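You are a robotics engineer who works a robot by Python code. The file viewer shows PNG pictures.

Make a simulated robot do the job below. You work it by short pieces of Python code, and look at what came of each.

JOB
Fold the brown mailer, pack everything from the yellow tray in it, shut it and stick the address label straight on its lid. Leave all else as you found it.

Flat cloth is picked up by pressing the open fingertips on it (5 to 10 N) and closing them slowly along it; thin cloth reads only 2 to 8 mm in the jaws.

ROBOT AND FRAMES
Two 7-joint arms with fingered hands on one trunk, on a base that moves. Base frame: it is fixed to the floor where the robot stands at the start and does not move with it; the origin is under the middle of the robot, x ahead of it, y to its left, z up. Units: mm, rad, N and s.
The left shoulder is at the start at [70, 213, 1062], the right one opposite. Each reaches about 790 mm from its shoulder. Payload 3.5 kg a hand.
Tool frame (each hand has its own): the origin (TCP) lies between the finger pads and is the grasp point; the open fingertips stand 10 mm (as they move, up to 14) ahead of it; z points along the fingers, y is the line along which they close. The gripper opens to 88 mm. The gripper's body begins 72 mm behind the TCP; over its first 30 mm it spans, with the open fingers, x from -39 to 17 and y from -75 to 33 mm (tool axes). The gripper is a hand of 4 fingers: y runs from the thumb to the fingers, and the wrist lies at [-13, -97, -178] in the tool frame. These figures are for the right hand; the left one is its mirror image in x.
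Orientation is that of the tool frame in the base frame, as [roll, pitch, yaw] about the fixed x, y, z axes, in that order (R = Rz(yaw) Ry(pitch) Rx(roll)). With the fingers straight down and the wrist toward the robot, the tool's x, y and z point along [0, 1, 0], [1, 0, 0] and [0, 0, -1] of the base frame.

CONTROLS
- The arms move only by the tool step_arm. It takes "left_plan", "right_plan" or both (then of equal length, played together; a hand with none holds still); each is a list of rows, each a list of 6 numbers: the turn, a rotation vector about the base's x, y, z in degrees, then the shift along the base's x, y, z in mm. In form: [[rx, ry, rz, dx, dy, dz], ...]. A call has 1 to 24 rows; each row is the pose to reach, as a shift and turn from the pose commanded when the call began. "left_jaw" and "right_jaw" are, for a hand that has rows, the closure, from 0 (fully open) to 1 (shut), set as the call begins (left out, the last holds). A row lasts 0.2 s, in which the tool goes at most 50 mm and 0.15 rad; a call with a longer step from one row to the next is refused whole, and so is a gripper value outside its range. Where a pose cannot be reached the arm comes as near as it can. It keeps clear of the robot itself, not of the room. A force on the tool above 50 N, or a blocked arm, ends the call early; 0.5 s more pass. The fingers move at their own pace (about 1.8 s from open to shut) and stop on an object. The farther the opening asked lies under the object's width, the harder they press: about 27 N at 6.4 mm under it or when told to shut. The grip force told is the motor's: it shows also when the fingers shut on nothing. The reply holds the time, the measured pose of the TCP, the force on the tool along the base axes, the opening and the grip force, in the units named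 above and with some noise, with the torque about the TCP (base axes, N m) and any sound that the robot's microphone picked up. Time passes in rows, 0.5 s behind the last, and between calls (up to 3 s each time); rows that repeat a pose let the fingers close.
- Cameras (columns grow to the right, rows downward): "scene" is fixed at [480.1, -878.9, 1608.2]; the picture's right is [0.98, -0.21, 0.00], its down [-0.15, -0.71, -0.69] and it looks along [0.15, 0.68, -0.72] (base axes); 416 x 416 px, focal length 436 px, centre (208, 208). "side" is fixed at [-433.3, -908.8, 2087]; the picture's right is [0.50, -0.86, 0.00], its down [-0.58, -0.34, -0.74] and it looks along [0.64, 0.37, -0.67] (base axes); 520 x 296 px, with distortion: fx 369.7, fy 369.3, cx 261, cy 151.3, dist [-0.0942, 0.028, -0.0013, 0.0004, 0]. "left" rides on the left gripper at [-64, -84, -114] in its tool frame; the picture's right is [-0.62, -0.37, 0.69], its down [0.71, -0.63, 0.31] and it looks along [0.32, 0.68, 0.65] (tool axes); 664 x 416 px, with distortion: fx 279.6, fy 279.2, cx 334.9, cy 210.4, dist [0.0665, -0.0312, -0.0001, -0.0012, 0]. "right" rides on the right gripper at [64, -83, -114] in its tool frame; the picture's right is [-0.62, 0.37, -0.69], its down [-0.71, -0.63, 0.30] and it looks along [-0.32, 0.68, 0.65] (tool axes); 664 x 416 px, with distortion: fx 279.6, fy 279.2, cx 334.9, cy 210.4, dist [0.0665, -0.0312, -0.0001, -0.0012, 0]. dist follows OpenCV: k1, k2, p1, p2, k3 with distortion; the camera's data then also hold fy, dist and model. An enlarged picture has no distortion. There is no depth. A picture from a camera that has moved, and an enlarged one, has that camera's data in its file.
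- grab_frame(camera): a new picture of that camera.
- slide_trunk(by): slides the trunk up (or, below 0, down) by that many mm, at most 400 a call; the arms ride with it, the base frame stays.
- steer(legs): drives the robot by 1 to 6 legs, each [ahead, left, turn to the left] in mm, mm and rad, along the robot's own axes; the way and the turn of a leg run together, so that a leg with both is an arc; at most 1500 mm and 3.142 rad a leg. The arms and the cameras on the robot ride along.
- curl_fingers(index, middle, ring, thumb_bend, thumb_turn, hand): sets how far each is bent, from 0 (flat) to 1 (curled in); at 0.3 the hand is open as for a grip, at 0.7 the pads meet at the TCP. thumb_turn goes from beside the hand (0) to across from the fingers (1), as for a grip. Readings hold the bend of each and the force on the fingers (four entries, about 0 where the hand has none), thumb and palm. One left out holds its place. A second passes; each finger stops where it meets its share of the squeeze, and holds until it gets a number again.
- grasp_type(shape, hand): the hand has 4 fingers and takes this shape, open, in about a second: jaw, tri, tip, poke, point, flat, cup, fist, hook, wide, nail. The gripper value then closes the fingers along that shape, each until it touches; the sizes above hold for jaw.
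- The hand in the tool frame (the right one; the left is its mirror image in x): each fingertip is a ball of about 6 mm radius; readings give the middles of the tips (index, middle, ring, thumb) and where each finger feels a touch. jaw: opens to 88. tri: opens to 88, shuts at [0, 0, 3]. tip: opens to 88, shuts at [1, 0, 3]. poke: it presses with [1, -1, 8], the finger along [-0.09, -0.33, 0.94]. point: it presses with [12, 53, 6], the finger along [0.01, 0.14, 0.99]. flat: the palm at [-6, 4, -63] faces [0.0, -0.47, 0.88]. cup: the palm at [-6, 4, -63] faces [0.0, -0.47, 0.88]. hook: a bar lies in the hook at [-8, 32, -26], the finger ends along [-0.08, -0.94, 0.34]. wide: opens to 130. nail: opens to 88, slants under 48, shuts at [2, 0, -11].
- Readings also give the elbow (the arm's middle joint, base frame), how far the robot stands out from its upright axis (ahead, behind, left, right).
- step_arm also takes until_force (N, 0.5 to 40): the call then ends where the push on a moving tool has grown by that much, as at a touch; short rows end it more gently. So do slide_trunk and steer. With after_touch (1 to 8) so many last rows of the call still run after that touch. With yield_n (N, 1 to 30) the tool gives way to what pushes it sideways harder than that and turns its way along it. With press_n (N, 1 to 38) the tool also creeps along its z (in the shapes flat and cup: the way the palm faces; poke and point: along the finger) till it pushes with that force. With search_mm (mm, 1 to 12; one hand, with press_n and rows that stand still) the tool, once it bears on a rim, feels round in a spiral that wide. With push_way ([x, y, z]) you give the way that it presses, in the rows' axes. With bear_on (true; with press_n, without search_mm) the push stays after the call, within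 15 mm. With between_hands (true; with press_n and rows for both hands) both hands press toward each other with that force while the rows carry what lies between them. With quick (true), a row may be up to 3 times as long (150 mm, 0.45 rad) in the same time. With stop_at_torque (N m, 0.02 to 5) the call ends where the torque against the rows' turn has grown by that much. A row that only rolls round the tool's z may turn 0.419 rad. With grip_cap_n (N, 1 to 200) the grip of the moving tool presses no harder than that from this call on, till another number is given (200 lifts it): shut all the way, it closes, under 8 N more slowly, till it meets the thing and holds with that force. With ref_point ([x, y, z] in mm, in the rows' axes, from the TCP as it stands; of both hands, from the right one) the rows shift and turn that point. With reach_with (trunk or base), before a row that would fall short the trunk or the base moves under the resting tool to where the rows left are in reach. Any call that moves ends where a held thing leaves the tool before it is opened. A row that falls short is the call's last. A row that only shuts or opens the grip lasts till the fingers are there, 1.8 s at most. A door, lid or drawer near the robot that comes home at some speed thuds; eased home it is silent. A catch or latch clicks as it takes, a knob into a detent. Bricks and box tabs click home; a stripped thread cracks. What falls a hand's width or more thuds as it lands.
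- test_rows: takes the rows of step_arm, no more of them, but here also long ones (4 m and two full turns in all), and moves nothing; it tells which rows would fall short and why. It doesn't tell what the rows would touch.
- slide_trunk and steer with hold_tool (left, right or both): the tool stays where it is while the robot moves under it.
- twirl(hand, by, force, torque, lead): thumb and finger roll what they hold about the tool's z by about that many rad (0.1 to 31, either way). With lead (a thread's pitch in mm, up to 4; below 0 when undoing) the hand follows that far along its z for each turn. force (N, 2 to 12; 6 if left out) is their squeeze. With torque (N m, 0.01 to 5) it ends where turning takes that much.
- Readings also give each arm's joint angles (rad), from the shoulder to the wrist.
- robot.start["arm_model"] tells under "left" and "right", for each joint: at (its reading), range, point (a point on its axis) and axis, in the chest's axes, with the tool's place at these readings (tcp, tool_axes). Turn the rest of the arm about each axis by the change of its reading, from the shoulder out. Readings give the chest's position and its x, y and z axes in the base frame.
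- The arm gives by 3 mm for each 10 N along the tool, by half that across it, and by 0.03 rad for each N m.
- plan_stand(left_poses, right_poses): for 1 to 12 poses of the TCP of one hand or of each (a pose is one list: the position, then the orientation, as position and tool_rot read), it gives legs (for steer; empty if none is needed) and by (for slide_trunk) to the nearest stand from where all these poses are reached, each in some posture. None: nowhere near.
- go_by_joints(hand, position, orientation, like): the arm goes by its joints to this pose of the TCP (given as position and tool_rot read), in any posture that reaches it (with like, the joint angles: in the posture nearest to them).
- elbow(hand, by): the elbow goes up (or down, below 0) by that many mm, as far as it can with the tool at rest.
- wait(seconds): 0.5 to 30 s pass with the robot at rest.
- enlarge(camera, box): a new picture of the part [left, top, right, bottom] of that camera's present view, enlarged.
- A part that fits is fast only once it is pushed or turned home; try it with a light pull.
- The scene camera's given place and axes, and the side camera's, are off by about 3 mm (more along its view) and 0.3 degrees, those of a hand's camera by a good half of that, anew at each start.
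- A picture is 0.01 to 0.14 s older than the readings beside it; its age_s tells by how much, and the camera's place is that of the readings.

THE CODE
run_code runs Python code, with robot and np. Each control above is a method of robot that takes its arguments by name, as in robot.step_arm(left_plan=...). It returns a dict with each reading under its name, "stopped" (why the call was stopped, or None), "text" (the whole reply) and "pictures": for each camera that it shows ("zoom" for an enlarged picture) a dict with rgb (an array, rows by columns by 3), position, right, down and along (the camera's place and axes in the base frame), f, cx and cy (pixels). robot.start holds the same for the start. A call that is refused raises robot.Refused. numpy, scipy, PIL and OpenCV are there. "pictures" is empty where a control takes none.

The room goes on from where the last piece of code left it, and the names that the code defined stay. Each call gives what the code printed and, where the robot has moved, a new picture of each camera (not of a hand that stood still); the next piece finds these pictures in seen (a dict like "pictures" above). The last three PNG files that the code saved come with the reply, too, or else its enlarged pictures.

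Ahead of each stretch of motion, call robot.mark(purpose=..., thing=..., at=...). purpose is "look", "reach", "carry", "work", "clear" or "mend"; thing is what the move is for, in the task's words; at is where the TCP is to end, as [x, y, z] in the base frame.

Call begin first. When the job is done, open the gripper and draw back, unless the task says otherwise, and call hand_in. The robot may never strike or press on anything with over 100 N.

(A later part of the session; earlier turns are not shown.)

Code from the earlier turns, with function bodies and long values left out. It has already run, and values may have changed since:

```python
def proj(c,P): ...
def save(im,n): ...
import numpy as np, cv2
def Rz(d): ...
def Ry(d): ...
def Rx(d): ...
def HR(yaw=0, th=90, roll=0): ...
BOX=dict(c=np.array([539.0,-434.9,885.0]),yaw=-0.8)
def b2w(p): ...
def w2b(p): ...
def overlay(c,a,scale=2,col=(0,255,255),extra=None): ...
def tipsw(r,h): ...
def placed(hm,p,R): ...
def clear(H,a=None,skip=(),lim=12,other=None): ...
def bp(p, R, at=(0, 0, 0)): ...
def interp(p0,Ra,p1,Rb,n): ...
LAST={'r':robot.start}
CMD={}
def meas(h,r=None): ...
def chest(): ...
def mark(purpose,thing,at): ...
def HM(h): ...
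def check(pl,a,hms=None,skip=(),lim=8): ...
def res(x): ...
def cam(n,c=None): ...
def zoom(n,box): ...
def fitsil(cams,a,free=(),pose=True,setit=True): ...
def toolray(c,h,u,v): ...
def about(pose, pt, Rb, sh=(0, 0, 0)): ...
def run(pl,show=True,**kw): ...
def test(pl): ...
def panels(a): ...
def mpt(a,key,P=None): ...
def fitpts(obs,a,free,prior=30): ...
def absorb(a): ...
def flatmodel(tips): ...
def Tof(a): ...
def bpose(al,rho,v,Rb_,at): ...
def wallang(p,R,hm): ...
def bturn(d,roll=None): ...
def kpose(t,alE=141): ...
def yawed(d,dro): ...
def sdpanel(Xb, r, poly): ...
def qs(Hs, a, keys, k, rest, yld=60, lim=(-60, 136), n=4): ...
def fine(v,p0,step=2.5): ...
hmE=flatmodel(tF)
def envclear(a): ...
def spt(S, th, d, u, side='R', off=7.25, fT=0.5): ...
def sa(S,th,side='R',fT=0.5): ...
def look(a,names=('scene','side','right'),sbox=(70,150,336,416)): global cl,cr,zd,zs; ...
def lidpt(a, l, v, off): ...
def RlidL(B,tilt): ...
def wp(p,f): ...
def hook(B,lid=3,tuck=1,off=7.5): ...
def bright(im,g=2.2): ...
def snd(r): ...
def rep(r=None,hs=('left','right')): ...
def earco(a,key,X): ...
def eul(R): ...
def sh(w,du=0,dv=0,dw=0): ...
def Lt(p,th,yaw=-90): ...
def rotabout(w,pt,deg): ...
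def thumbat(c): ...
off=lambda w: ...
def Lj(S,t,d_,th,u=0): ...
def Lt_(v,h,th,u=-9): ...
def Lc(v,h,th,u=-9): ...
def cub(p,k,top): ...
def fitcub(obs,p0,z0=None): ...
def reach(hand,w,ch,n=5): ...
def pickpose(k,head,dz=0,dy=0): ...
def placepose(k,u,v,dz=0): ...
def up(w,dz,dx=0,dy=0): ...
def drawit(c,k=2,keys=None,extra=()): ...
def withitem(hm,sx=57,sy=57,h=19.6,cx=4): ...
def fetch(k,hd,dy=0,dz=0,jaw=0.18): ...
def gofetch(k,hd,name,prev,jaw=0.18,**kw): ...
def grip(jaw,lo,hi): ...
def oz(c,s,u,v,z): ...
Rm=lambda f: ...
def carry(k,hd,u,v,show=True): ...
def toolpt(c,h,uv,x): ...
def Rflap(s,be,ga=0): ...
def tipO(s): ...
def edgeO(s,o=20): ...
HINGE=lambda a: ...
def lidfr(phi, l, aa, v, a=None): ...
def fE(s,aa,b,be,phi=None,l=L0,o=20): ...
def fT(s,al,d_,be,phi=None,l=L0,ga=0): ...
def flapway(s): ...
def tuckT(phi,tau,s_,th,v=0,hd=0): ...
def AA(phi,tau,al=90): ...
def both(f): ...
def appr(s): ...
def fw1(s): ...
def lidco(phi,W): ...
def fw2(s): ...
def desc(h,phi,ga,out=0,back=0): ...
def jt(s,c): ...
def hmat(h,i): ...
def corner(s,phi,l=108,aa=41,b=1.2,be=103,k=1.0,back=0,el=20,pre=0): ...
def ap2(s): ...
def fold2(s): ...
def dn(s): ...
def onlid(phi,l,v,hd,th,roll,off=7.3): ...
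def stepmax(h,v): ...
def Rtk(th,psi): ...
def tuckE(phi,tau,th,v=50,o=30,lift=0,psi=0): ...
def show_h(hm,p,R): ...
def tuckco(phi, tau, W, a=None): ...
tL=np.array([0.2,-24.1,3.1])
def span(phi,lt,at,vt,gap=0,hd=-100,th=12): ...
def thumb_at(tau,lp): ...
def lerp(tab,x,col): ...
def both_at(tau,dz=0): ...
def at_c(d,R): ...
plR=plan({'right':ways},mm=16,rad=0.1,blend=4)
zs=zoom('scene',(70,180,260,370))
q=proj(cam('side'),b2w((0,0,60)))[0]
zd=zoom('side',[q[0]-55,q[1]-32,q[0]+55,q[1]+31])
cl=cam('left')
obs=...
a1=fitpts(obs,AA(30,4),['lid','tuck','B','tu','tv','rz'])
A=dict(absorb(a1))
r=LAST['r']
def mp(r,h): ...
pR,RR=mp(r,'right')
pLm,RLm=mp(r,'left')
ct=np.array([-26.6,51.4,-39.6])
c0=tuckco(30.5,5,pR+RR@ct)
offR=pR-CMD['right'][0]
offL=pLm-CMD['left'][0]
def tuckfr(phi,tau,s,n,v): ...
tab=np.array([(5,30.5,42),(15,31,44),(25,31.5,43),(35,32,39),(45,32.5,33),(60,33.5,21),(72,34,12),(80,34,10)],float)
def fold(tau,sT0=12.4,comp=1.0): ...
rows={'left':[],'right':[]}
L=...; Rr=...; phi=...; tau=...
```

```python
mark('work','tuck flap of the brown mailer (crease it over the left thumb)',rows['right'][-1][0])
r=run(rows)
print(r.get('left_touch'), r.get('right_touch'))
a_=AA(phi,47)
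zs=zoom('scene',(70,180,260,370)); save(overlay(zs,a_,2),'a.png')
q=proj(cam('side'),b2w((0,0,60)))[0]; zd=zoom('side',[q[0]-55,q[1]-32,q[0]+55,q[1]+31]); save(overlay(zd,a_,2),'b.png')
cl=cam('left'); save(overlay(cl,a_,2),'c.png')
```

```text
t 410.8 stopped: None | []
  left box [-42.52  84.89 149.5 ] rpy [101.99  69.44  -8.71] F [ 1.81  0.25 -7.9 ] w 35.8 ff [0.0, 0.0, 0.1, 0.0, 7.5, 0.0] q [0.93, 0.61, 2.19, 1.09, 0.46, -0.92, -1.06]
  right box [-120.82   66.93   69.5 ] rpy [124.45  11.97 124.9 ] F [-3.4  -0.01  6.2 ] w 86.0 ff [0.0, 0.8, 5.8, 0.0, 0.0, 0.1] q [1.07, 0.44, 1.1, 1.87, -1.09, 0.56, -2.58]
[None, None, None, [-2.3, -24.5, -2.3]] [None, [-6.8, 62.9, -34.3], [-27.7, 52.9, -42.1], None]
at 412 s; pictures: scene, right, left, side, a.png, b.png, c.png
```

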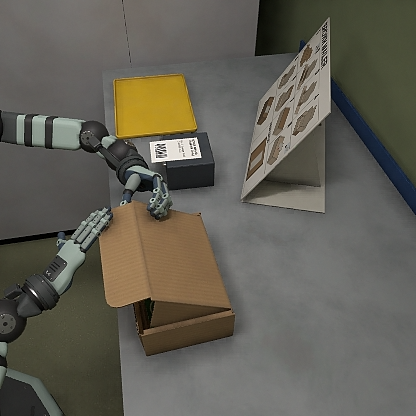

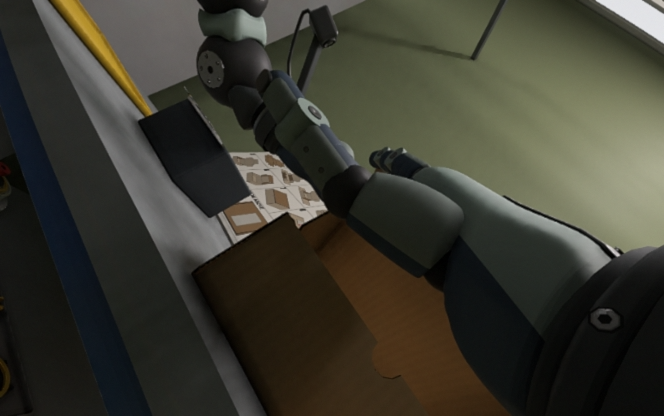

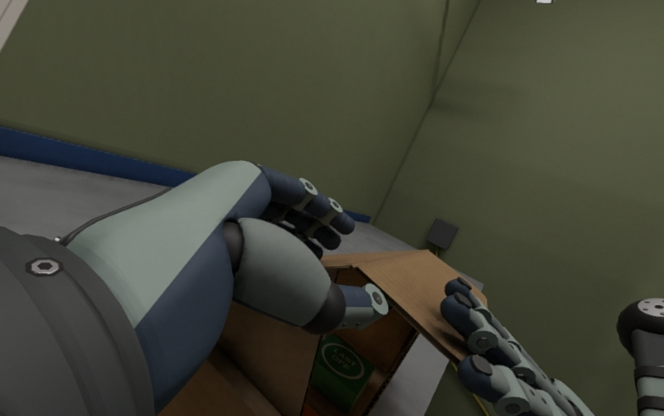

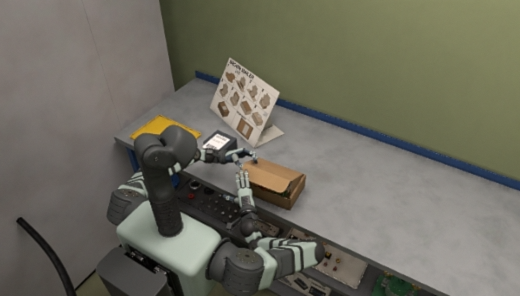

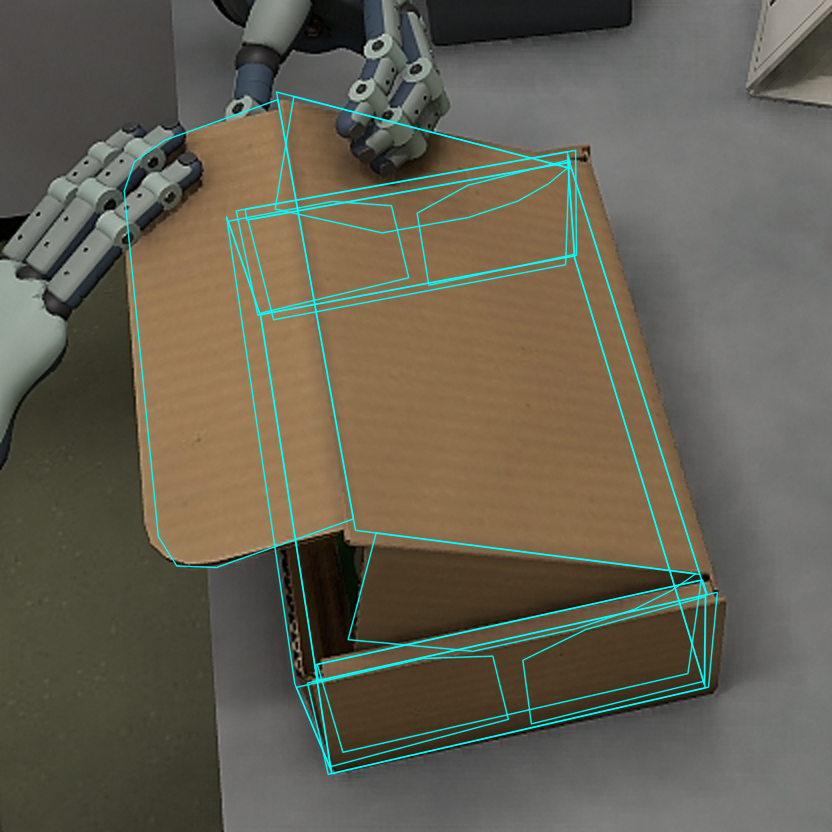

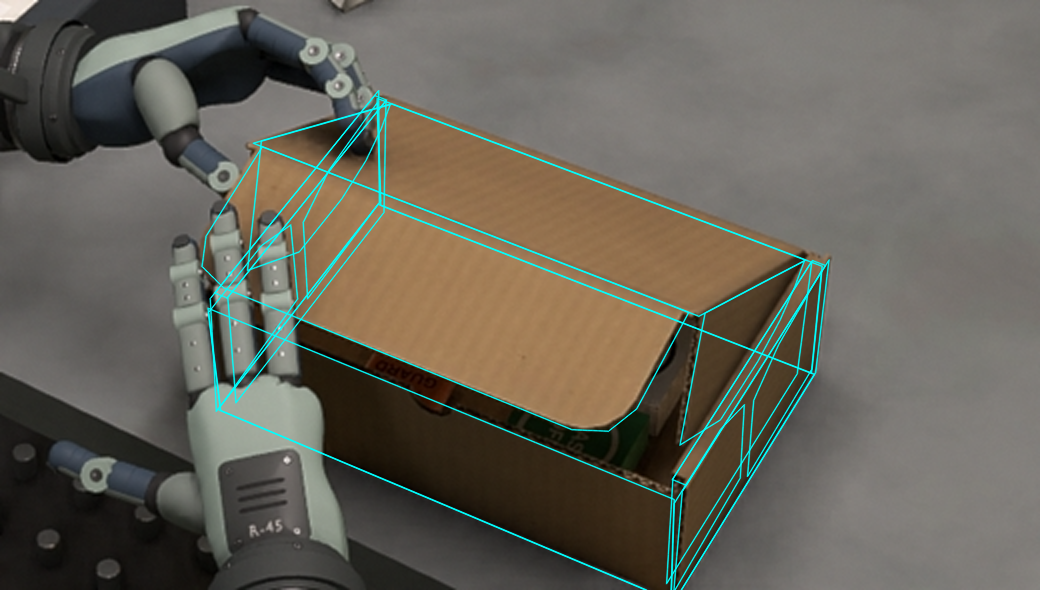

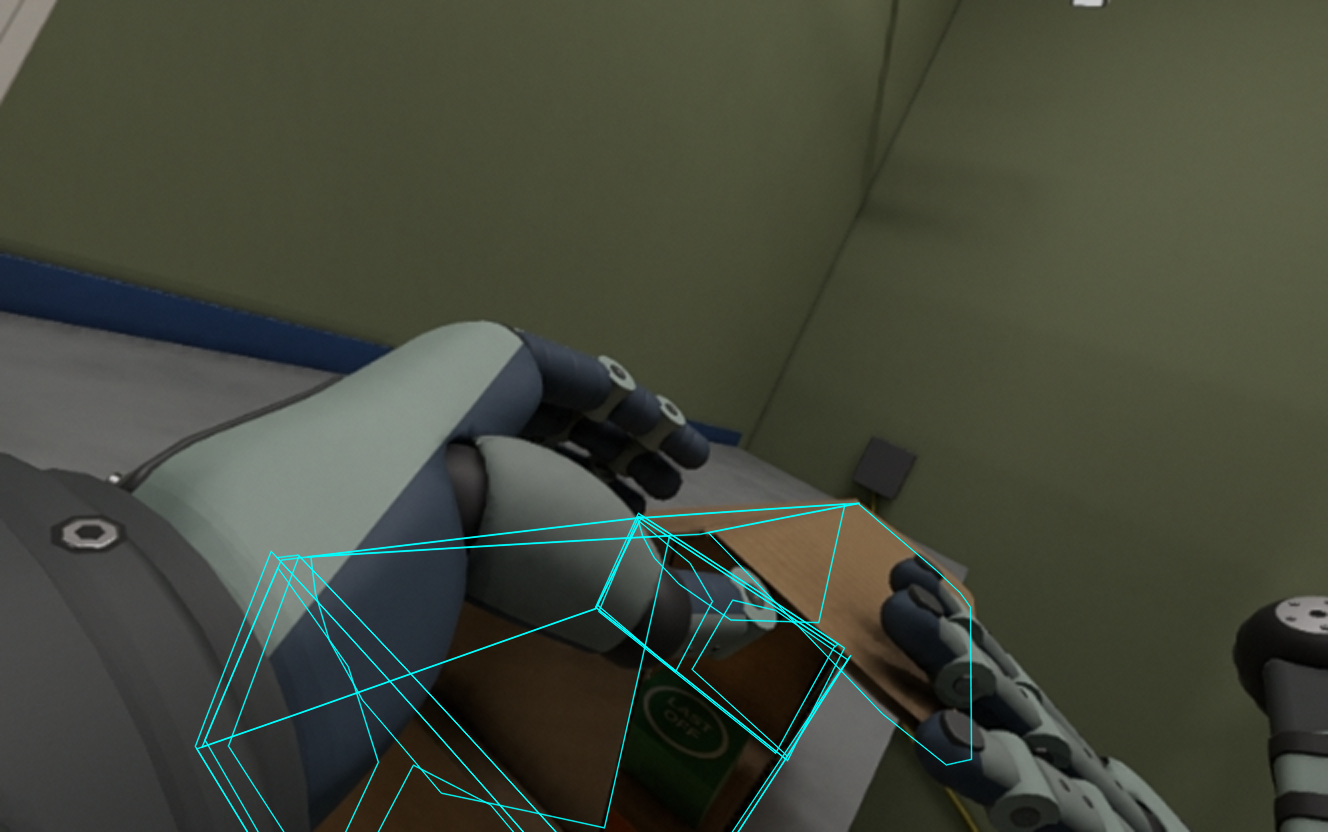

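```python
rows={'left':[],'right':[]}
for tau in (50,54,59,64,69,73,76):
    L,Rr,phi=fold(tau); 
    d=b2w((2,0,0))-b2w((0,0,0))
    rows['left'].append(L); rows['right'].append((Rr[0]+d*(tau-47)/29,Rr[1]))
    print(tau,w2b(L[0]).round(1),w2b(Rr[0]).round(1),clear(placed(hmE,Rr[0]+offR,Rr[1]),AA(phi,tau),lim=10,other=placed(HM('left'),*L)),clear(placed(HM('left'),L[0]+offL,L[1]),AA(phi,tau),lim=6))
check(rows,AA(35,40),hms={'right':hmE},lim=-50)
print([stepmax(h,rows[h]) for h in rows], test(rows))
```

```text
50 [-42.9  84.9 150.2] [-116.2   65.2   63.5] {'tuck': ('ring1', -5.5), 'other': ('middle3', 'thumb3', 19.3)} {'lid': ('ring3', -1.0), 'tuck': ('thumb3', 0.6)}
54 [-42.2  84.9 149.9] [-110.4   65.2   59.9] {'tuck': ('ring1', -5.5), 'other': ('middle3', 'thumb3', 18.6)} {'lid': ('ring3', -1.0), 'tuck': ('thumb3', 0.6)}
59 [-41.3  84.9 149.5] [-102.8   65.2   55.9] {'tuck': ('ring1', -5.5), 'other': ('middle3', 'thumb3', 17.7)} {'lid': ('ring3', -1.0), 'tuck': ('thumb3', 0.7)}
64 [-40.3  84.9 148.9] [-95.1  65.2  52. ] {'tuck': ('ring1', -5.5), 'other': ('middle3', 'thumb3', 16.6)} {'lid': ('ring3', -1.1), 'tuck': ('thumb3', 0.7), 'dL': ('thumb2', 5.3)}
69 [-39.2  84.9 148.2] [-87.2  65.2  48.6] {'tuck': ('ring1', -5.5), 'other': ('middle3', 'thumb3', 15.6)} {'lid': ('ring3', -1.0), 'tuck': ('thumb3', 0.7), 'dL': ('thumb2', 4.1)}
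73 [-38.3  85.  147.6] [-81.3  65.2  46. ] {'tuck': ('ring1', -5.5), 'other': ('middle3', 'thumb3', 14.5)} {'lid': ('ring3', -1.1), 'tuck': ('thumb3', 0.7), 'dL': ('thumb2', 3.1)}
76 [-37.7  85.  146.9] [-78.   65.2  43.5] {'tuck': ('ring1', -5.5), 'other': ('middle3', 'thumb3', 13.3)} {'lid': ('ring3', -1.1), 'tuck': ('thumb3', 0.7), 'dL': ('thumb2', 2.3)}
left 7 rows; ik err 0.0 margin 0.40 q end [ 0.98  0.59  2.04  1.03  0.26 -0.99 -0.98]
right 7 rows; ik err 0.0 margin 0.23 q end [ 0.91  0.28  1.11  1.33 -1.24  0.15 -2.54]
test: every row is in reach
[(np.float64(1.3), np.float64(0.013)), (np.float64(8.9), np.float64(0.07))] True
at 412 s; pictures: scene, side
```

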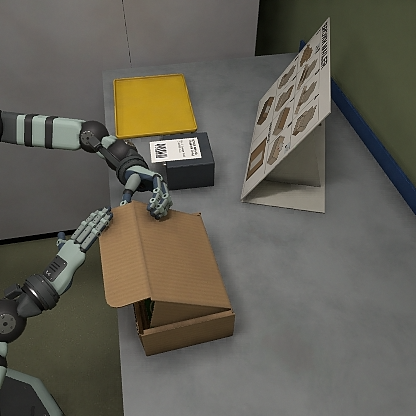

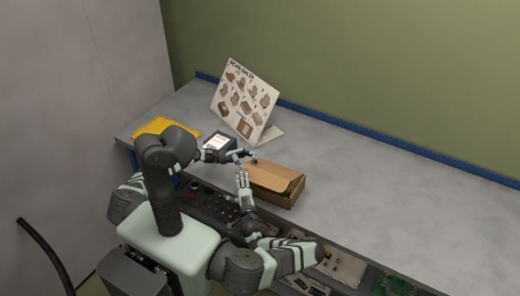

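```python
mark('work','tuck flap of the brown mailer (crease it over the left thumb)',rows['right'][-1][0])
r=run(rows)
print(r.get('left_touch'), r.get('right_touch'))
a_=AA(phi,75)
zs=zoom('scene',(70,180,260,370)); save(overlay(zs,a_,2),'a.png')
q=proj(cam('side'),b2w((0,0,60)))[0]; zd=zoom('side',[q[0]-55,q[1]-32,q[0]+55,q[1]+31]); save(overlay(zd,a_,2),'b.png')
cl=cam('left'); save(overlay(cl,a_,2),'c.png')
```

```text
t 413.8 stopped: None | []
  left box [-37.99  86.17 147.9 ] rpy [101.7   65.66  -8.77] F [ 4.04  1.29 -3.6 ] w 37.3 ff [0.1, 0.0, 0.1, 0.1, 5.8, 0.0] q [0.96, 0.58, 2.16, 1.02, 0.43, -0.98, -1.11]
  right box [-79.3   66.94  45.5 ] rpy [106.    22.46 119.46] F [-3.81 -0.5   2.9 ] w 86.5 ff [1.5, 4.9, 0.2, 0.0, 0.0, 0.0] q [0.93, 0.27, 1.09, 1.34, -1.26, 0.16, -2.55]
[None, None, None, [-3.9, -26.4, 3.2]] [[5.9, 78.2, -19.1], [-9.0, 68.5, -26.2], None, None]
at 414 s; pictures: scene, right, left, side, a.png, b.png, c.png
```

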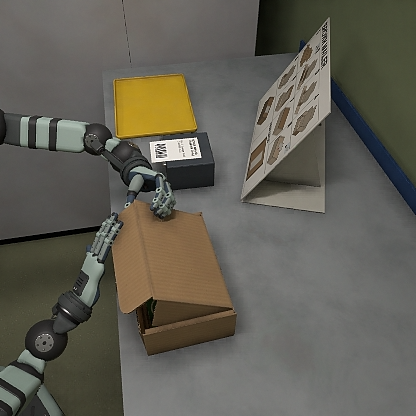

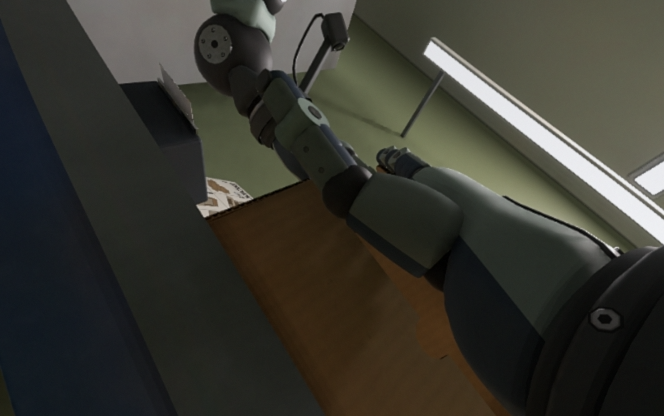

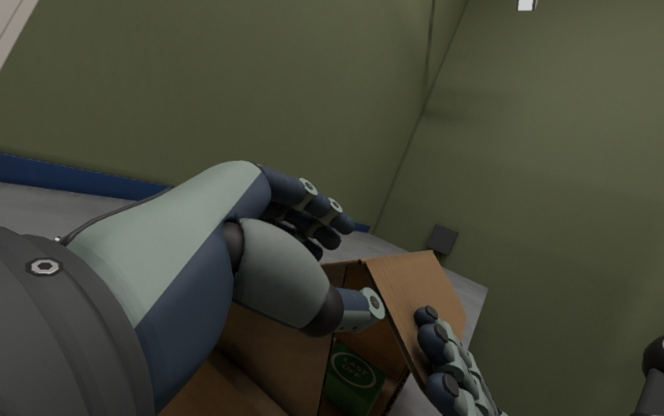

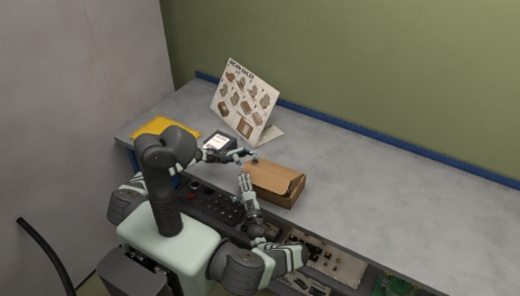

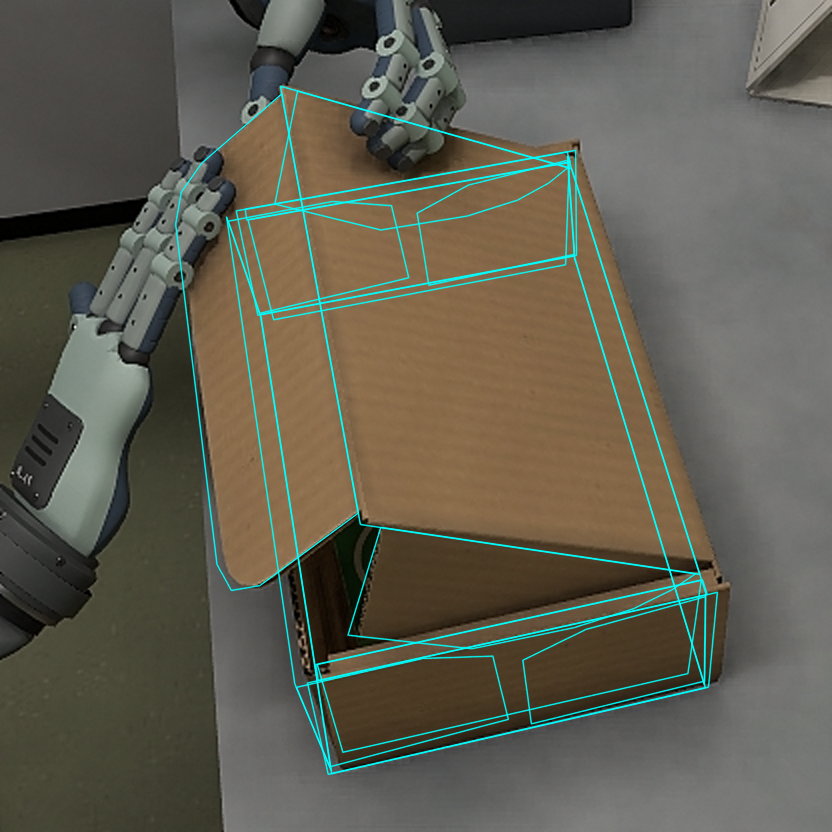

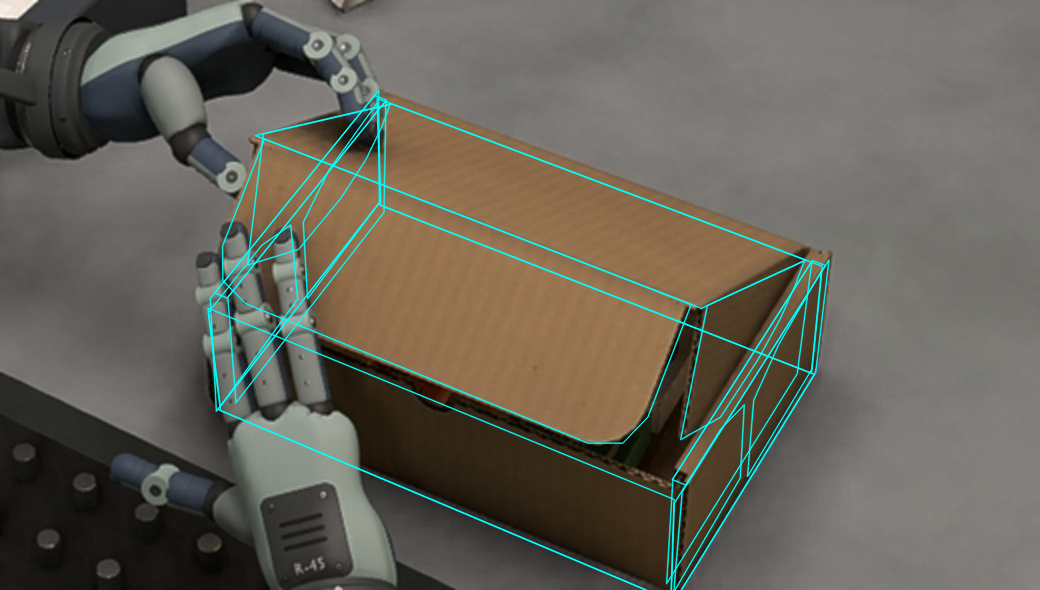

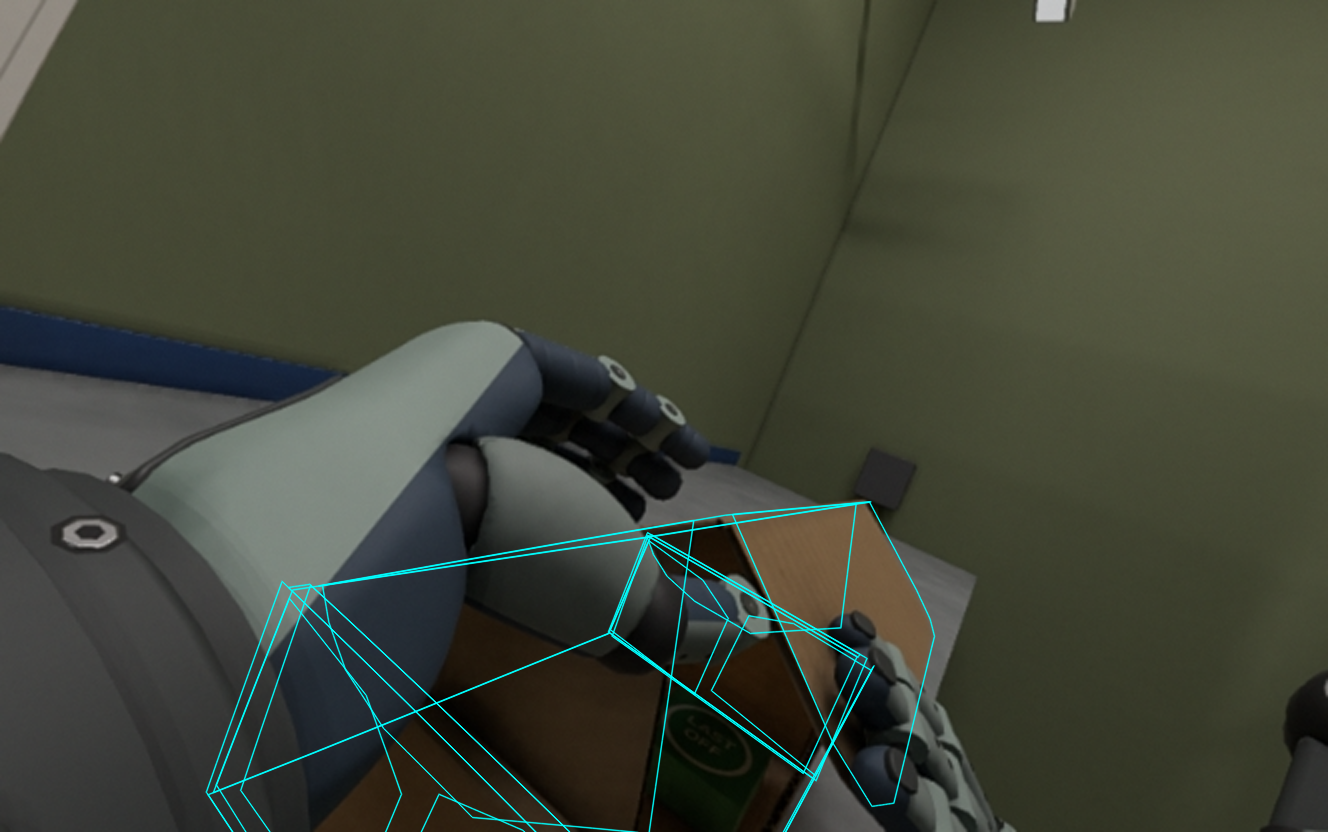

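```python
hmL=None
tips_free=[[-4.9,24.9,2.9],[8.9,24.7,2.5],[23.0,26.0,0.7],[0.2,-24.1,3.1]]
hmL=HM('left')
FT=np.array(tips_free[:3])
du=4.0   # box has slid back by about this much
BOX['c']=b2w((du,0,0)); 
def onlid2(R,phi,l,vth):
    # hand with orientation R (base); lowest fingertip on the lid at l, thumb tip at v=vth
    p=b2w((0,0,100)); 
    f=np.radians(phi); Rb=Rz(BOX['yaw']); el=Rb@np.array([-np.cos(f),0,np.sin(f)]); ea=Rb@np.array([-np.sin(f),0,-np.cos(f)]); ev=Rb@np.array([0,1,0])
    c=np.array([lidco(phi,p+R@t) for t in FT]); k=np.argmax(c[:,1])
    wgt=np.exp((c[:,1]-c[:,1].max())/2.0); lm=(wgt@c[:,0])/wgt.sum()
    p=p+ea*(-7.3-c[k,1])+el*(l-lm)+ev*(vth-w2b(p+R@tL)[1])
    return p,R
p0,Ra=CMD['left']; p0=p0+offL
print([lidco(33,p0+Ra@t).round(1) for t in FT], lidco(33,p0+Ra@tL))
Rend=Rz(BOX['yaw'])@HR(-90,80,8)
ims=[x[1] for x in interp(p0,Ra,p0,Rend,13)]
Ls=[]
Ls.append(onlid2(Ra,33,104.5,93)); Ls.append(onlid2(Ra,33,106,104)); 
lv=np.linspace(103,60,13)
vth=[114,119]+[120]*11
lv[0]=106; lv[1]=104
for R,l,v in zip(ims,lv,vth): Ls.append(onlid2(R,32.5,l,v))
Rs=[]
for i in range(len(Ls)):
    tau=max(76-8*(i+1),54)
    BOX['c']=b2w((-du,0,0)); _,Rr,_=fold(tau,comp=max(0.8-0.3*i,0.2)); BOX['c']=b2w((du,0,0))
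    Rs.append(Rr)
rows={'left':[(p-offL,R) for p,R in Ls],'right':Rs}
for i,(L,Rr) in enumerate(zip(Ls,Rs)):
    print(i,w2b(L[0]).round(0),'tips v',[round(w2b(L[0]+L[1]@t)[1]) for t in FT],'a',[round(lidco(32.5,L[0]+L[1]@t)[1]) for t in FT],clear(placed(hmL,*L),AA(32.5,max(76-8*(i+1),52)),lim=6,other=placed(hmE,*Rr)))
check(rows,AA(35,40),hms={'right':hmE},lim=-50)
print([stepmax(h,rows[h]) for h in rows], test(rows))
```

```text
[array([130.9, -20.4, -33.7]), array([119.4, -12.7, -34.2]), array([106.6,  -6.4, -34. ])] [150.9  21.3 -16.6]
0 [-40.  87. 147.] tips v [76, 75, 76] a [-22, -15, -8] {'lid': ('ring3', 0.9), 'tuck': ('thumb3', 0.5), 'dL': ('thumb3', 5.0), 'other': ('thumb3', 'middle3', 16.5)}
1 [-42.  98. 148.] tips v [87, 86, 87] a [-22, -15, -8] {'lid': ('ring3', 0.9), 'tuck': ('thumb3', 2.3), 'other': ('thumb3', 'middle3', 22.0)}
2 [-42. 107. 145.] tips v [94, 94, 95] a [-19, -12, -7] {'lid': ('ring3', -0.1)}
3 [-40. 110. 142.] tips v [95, 96, 97] a [-16, -11, -7] {'lid': ('ring3', -0.0), 'dL': ('ring3', 5.1)}
4 [-31. 109. 134.] tips v [93, 94, 96] a [-14, -10, -7] {'lid': ('ring3', -0.0)}
5 [-25. 108. 128.] tips v [90, 92, 94] a [-11, -8, -7] {'lid': ('ring3', 0.0)}
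6 [-17. 106. 122.] tips v [87, 89, 91] a [-9, -7, -8] {'lid': ('middle3', 0.1)}
7 [ -8. 104. 117.] tips v [84, 86, 88] a [-7, -7, -10] {'lid': ('index3', 0.1)}
8 [  0. 103. 114.] tips v [81, 83, 85] a [-7, -9, -12] {'lid': ('index3', 0.1)}
9 [  7. 102. 112.] tips v [79, 81, 83] a [-7, -10, -15] {'lid': ('index3', 0.1)}
10 [ 13. 100. 111.] tips v [76, 79, 80] a [-7, -12, -18] {'lid': ('index3', 0.1)}
11 [ 19.  99. 111.] tips v [75, 77, 78] a [-7, -13, -21] {'lid': ('index3', 0.1)}
12 [ 23.  98. 111.] tips v [73, 75, 75] a [-7, -14, -23] {'lid': ('index3', 0.1)}
13 [ 28.  97. 111.] tips v [72, 73, 73] a [-7, -16, -25] {'lid': ('index3', 0.1)}
14 [ 32.  97. 111.] tips v [72, 72, 71] a [-7, -16, -27] {'lid': ('index3', 0.1)}
left 15 rows; ik err 2.3 margin 0.09 q end [ 1.7   0.23  0.72  0.63 -0.18 -1.08 -1.57]
right 15 rows; ik err 0.0 margin 0.24 q end [ 1.04  0.42  1.09  1.77 -1.13  0.45 -2.59]
test: left hand would fall short: row 10, 11 (row 10: the arm would meet the robot's body; short by 9.0 mm and 0.105 rad; another posture of the arm reaches the last pose; with reach_with the robot looks for a place from which the rows are in reach)
[(np.float64(11.4), np.float64(0.126)), (np.float64(14.7), np.float64(0.105))] False
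at 414 s; pictures: scene, side
```

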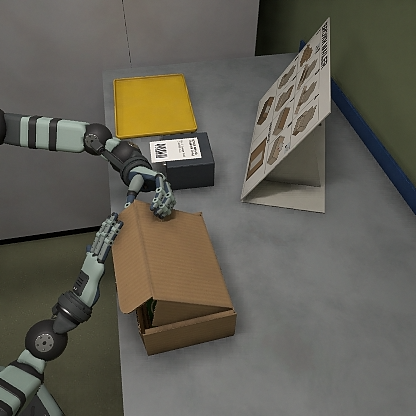

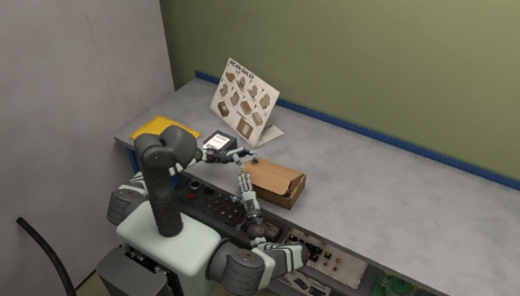

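```python
ch=chest()
for hd in (-90,-75,-60):
  for th in (45,55,65):
    for ro in (-30,-15,0):
      R=Rz(BOX['yaw'])@HR(hd,th,ro)
      L=onlid2(R,32.5,62,127)
      L2=onlid2(R,0,62,127)
      c=np.array([lidco(32.5,L[0]+L[1]@t) for t in FT])
      k=np.argmax(c[:,1])
      print(hd,th,ro,'rot',round(np.degrees(np.arccos((np.trace(R.T@Ra)-1)/2))),'k',k,'v',round(c[k,2]+107.6),'a',c[:,1].round(0),'thumb w',round(w2b(L[0]+R@tL)[2]),'m',reach('left',L,ch),clear(placed(hmL,*L),AA(32.5,60),lim=3),clear(placed(hmL,*L2),AA(0,90),lim=3))
```

```text
-90 45 -30 rot 44 k 0 v 92 a [ -7.  -8. -11.] thumb w 85 m None {'lid': ('index3', 0.1)} {'lid': ('ring3', 0.1), 'disp': ('wrist', -3.7), 'label': ('wrist', -3.8)}
-90 45 -15 rot 57 k 0 v 92 a [ -7. -12. -18.] thumb w 79 m None {'lid': ('index3', 0.1)} {'lid': ('ring3', 0.0), 'disp': ('wrist', -1.6), 'label': ('wrist', -2.3)}
-90 45 0 rot 71 k 0 v 92 a [ -7. -15. -24.] thumb w 79 m None {'lid': ('index3', 0.1)} {'lid': ('index3', 0.1), 'disp': ('wrist', -1.0), 'label': ('wrist', -1.2)}
-90 55 -30 rot 50 k 0 v 87 a [ -7.  -8. -11.] thumb w 90 m None {'lid': ('index3', 0.1)} {'lid': ('ring3', 0.0)}
-90 55 -15 rot 62 k 0 v 87 a [ -7. -12. -18.] thumb w 85 m None {'lid': ('index3', 0.1)} {'lid': ('ring3', 0.0)}
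-90 55 0 rot 75 k 0 v 87 a [ -7. -15. -24.] thumb w 85 m None {'lid': ('index3', 0.1)} {'lid': ('index3', 0.1)}
-90 65 -30 rot 58 k 0 v 83 a [ -7.  -8. -11.] thumb w 97 m None {'lid': ('index3', 0.1)} {'lid': ('ring3', 0.1)}
-90 65 -15 rot 68 k 0 v 83 a [ -7. -12. -18.] thumb w 92 m None {'lid': ('index3', 0.1)} {'lid': ('ring3', 0.1)}
-90 65 0 rot 80 k 0 v 83 a [ -7. -15. -24.] thumb w 92 m None {'lid': ('index3', 0.1)} {'lid': ('index3', 0.1)}
-75 45 -30 rot 41 k 0 v 97 a [ -7.  -8. -10.] thumb w 85 m 0.55 {'lid': ('index3', 0.1)} {'lid': ('ring3', 0.1), 'dL': ('ring3', 0.7), 'TL': ('ring3', 1.6), 'IL': ('ring3', 1.6), 'label': ('wrist', 1.3)}
-75 45 -15 rot 56 k 0 v 95 a [ -7. -11. -17.] thumb w 79 m 0.62 {'lid': ('index3', 0.1)} {'lid': ('ring3', 0.0), 'dL': ('ring3', 1.5), 'TL': ('ring3', 2.8), 'IL': ('ring3', 2.8)}
-75 45 0 rot 70 k 0 v 92 a [ -7. -14. -24.] thumb w 79 m 0.75 {'lid': ('index3', 0.1)} {'lid': ('index3', 0.1)}
-75 55 -30 rot 45 k 0 v 91 a [ -7.  -8. -10.] thumb w 91 m 0.27 {'lid': ('index3', 0.1)} {'lid': ('ring3', 0.0)}
-75 55 -15 rot 59 k 0 v 89 a [ -7. -11. -17.] thumb w 85 m 0.59 {'lid': ('index3', 0.1)} {'lid': ('ring3', 0.0)}
-75 55 0 rot 73 k 0 v 87 a [ -7. -15. -24.] thumb w 85 m 0.84 {'lid': ('index3', 0.1)} {'lid': ('index3', 0.1)}
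-75 65 -30 rot 51 k 0 v 86 a [ -7.  -8. -10.] thumb w 97 m None {'lid': ('index3', 0.1)} {'lid': ('ring3', 0.1)}
-75 65 -15 rot 63 k 0 v 84 a [ -7. -11. -18.] thumb w 93 m 0.46 {'lid': ('index3', 0.1)} {'lid': ('ring3', 0.1)}
-75 65 0 rot 77 k 0 v 83 a [ -7. -15. -24.] thumb w 92 m 0.85 {'lid': ('index3', 0.1)} {'lid': ('index3', 0.1)}
-60 45 -30 rot 44 k 1 v 110 a [-8. -7. -9.] thumb w 86 m 0.98 {'lid': ('index3', 0.3), 'dL': ('middle3', 0.5)} {'SL': ('ring3', -1.0), 'TL': ('ring3', -1.0), 'IL': ('ring3', 1.7)}
-60 45 -15 rot 58 k 0 v 99 a [ -7. -10. -16.] thumb w 79 m 1.01 {'lid': ('index3', 0.1)} {'lid': ('middle3', 1.6), 'dL': ('middle3', 1.7), 'SL': ('ring3', -0.2), 'TL': ('ring3', -1.0), 'IL': ('ring3', -0.3)}
-60 45 0 rot 72 k 0 v 95 a [ -7. -14. -22.] thumb w 79 m 1.06 {'lid': ('index3', 0.1)} {'lid': ('index3', 0.1), 'dL': ('middle3', 2.2), 'TL': ('ring3', 1.4), 'IL': ('ring3', 1.4)}
-60 55 -30 rot 45 k 1 v 104 a [-8. -7. -9.] thumb w 91 m 1.02 {'lid': ('middle3', 0.1), 'dL': ('middle3', 1.1)} {'lid': ('ring3', 0.6), 'dL': ('ring3', 0.6), 'SL': ('ring3', 2.0), 'TL': ('ring3', -1.0), 'IL': ('ring3', -1.0)}
-60 55 -15 rot 59 k 0 v 94 a [ -7. -11. -16.] thumb w 86 m 1.06 {'lid': ('index3', 0.1)} {'lid': ('ring3', 0.0), 'dL': ('ring3', 0.0), 'TL': ('ring3', -0.4), 'IL': ('ring3', -0.4)}
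-60 55 0 rot 74 k 0 v 90 a [ -7. -14. -22.] thumb w 85 m 1.09 {'lid': ('index3', 0.1)} {'lid': ('index3', 0.1)}
-60 65 -30 rot 48 k 1 v 98 a [-7. -7. -9.] thumb w 98 m 0.87 {'lid': ('middle3', 0.1), 'dL': ('ring3', 2.5)} {'lid': ('ring3', 0.1), 'dL': ('ring3', 0.8), 'TL': ('ring3', 1.6), 'IL': ('ring3', 1.6)}
-60 65 -15 rot 62 k 0 v 89 a [ -7. -11. -16.] thumb w 93 m 1.02 {'lid': ('index3', 0.1)} {'lid': ('ring3', 0.1), 'dL': ('ring3', 1.6), 'TL': ('ring3', 2.9), 'IL': ('ring3', 2.9)}
-60 65 0 rot 76 k 0 v 86 a [ -7. -14. -22.] thumb w 93 m 1.08 {'lid': ('index3', 0.1)} {'lid': ('index3', 0.1)}
at 414 s; pictures: none, as the robot has not moved
```

```python
Rend=Rz(BOX['yaw'])@HR(-72,62,-10)
n=10
ims=[x[1] for x in interp(p0,Ra,p0,Rend,n)]
Ls=[onlid2(Ra,33,104.5,93),onlid2(Ra,33,106,104)]
lv=np.r_[106,104,np.linspace(100,62,n-2)]
vth=[113,118,120,121,122,123,124,125,126,127]
for R,l,v in zip(ims,lv,vth): Ls.append(onlid2(R,32.5,l,v))
rows={'left':[(p-offL,R) for p,R in Ls],'right':Rs[:len(Ls)]}
for i,(L,Rr) in enumerate(zip(Ls,Rs)):
    print(i,w2b(L[0]).round(0),'tips v',[round(w2b(L[0]+L[1]@t)[1]) for t in FT],'a',[round(lidco(32.5,L[0]+L[1]@t)[1]) for t in FT],clear(placed(hmL,*L),AA(32.5,max(76-8*(i+1),52)),lim=6,other=placed(hmE,*Rr)))
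check(rows,AA(35,40),hms={'right':hmE},lim=-50)
print([stepmax(h,rows[h]) for h in rows], test(rows))
```

```text
0 [-40.  87. 147.] tips v [76, 75, 76] a [-22, -15, -8] {'lid': ('ring3', 0.9), 'tuck': ('thumb3', 0.5), 'dL': ('thumb3', 5.0), 'other': ('thumb3', 'middle3', 16.5)}
1 [-42.  98. 148.] tips v [87, 86, 87] a [-22, -15, -8] {'lid': ('ring3', 0.9), 'tuck': ('thumb3', 2.3), 'other': ('thumb3', 'middle3', 22.0)}
2 [-42. 106. 145.] tips v [94, 94, 95] a [-19, -12, -7] {'lid': ('ring3', -0.0), 'other': ('thumb3', 'middle3', 30.7)}
3 [-41. 110. 142.] tips v [96, 97, 99] a [-17, -11, -7] {'lid': ('ring3', -0.1), 'dL': ('ring3', 3.9)}
4 [-36. 111. 137.] tips v [95, 97, 100] a [-14, -10, -7] {'lid': ('ring3', -0.0), 'dL': ('ring3', 3.3)}
5 [-29. 110. 131.] tips v [94, 96, 99] a [-12, -9, -7] {'lid': ('ring3', 0.0), 'dL': ('ring3', 3.6)}
6 [-21. 110. 124.] tips v [92, 95, 99] a [-9, -7, -7] {'lid': ('middle3', 0.1), 'dL': ('ring3', 4.0)}
7 [-12. 110. 117.] tips v [91, 94, 98] a [-8, -7, -9] {'lid': ('middle3', 0.1), 'dL': ('ring3', 5.5)}
8 [ -2. 110. 112.] tips v [89, 93, 97] a [-7, -8, -11] {'lid': ('index3', 0.1)}
9 [  7. 109. 109.] tips v [88, 92, 96] a [-7, -10, -14] {'lid': ('index3', 0.1)}
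10 [ 14. 109. 106.] tips v [87, 91, 95] a [-7, -11, -17] {'lid': ('index3', 0.1)}
11 [ 21. 109. 104.] tips v [86, 90, 94] a [-7, -12, -20] {'lid': ('index3', 0.1)}
left 12 rows; ik err 0.0 margin 0.44 q end [ 1.52  0.48  1.27  0.81  0.21 -0.94 -1.66]
right 12 rows; ik err 0.0 margin 0.24 q end [ 1.03  0.42  1.09  1.77 -1.13  0.45 -2.59]
test: every row is in reach
[(np.float64(11.7), np.float64(0.115)), (np.float64(14.7), np.float64(0.105))] True
at 414 s; pictures: scene, side
```

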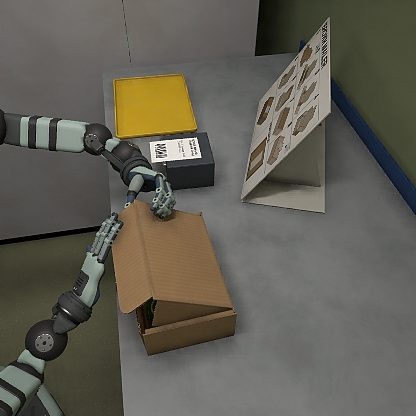

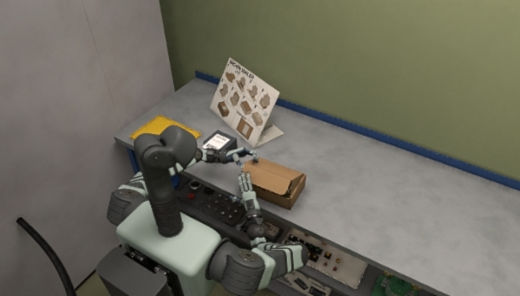

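```python
Ls=[onlid2(Ra,33,104.5,91.5),onlid2(Ra,33,105,95),onlid2(Ra,33,106,104)]
vth=[113,117,118.5,119,119.5,120.5,122,123.5,125,127]
for R,l,v in zip(ims,lv,vth): Ls.append(onlid2(R,32.5,l,v))
rows={'left':[(p-offL,R) for p,R in Ls],'right':Rs[:len(Ls)]}
for i,(L,Rr) in enumerate(zip(Ls,Rs)):
    c=clear(placed(hmL,*L),AA(32.5,max(76-8*(i+1),52)),lim=3); c.pop('lid',None)
    if c: print(i,c)
if test(rows):
    mark('work','lid of the brown mailer (hold it down, thumb out from behind the tuck flap)',rows['left'][-1][0])
    r=run(rows)
    print(r.get('left_touch'), r.get('right_touch'))
    a_=AA(32.5,52)
    zs=zoom('scene',(70,180,260,370)); save(overlay(zs,a_,2),'a.png')
    q=proj(cam('side'),b2w((0,0,60)))[0]; zd=zoom('side',[q[0]-55,q[1]-32,q[0]+55,q[1]+31]); save(overlay(zd,a_,2),'b.png')
    cl=cam('left'); save(overlay(cl,a_,2),'c.png')
```

```text
0 {'tuck': ('thumb3', 0.5)}
1 {'tuck': ('thumb3', 2.8)}
test: every row is in reach
t 417.5 stopped: None | []
  left box [ 21.27 110.62 101.2 ] rpy [152.18   9.8   19.42] F [0.92 0.78 0.2 ] w 37.0 ff [0.3, 0.0, 0.0, 0.0, 0.0, 0.0] q [1.52, 0.49, 1.31, 0.82, 0.28, -0.93, -1.72]
  right box [-117.22   66.93   63.2 ] rpy [120.03  15.13 123.47] F [0.  0.1 0.5] w 86.3 ff [0.0, 0.1, 1.0, 0.0, 0.0, 0.0] q [1.04, 0.4, 1.08, 1.77, -1.15, 0.46, -2.61]
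[[-6.1, 22.0, 8.1], None, None, None] [None, None, [-26.2, 48.7, -38.5], None]
at 418 s; pictures: scene, right, left, side, a.png, b.png, c.png
```

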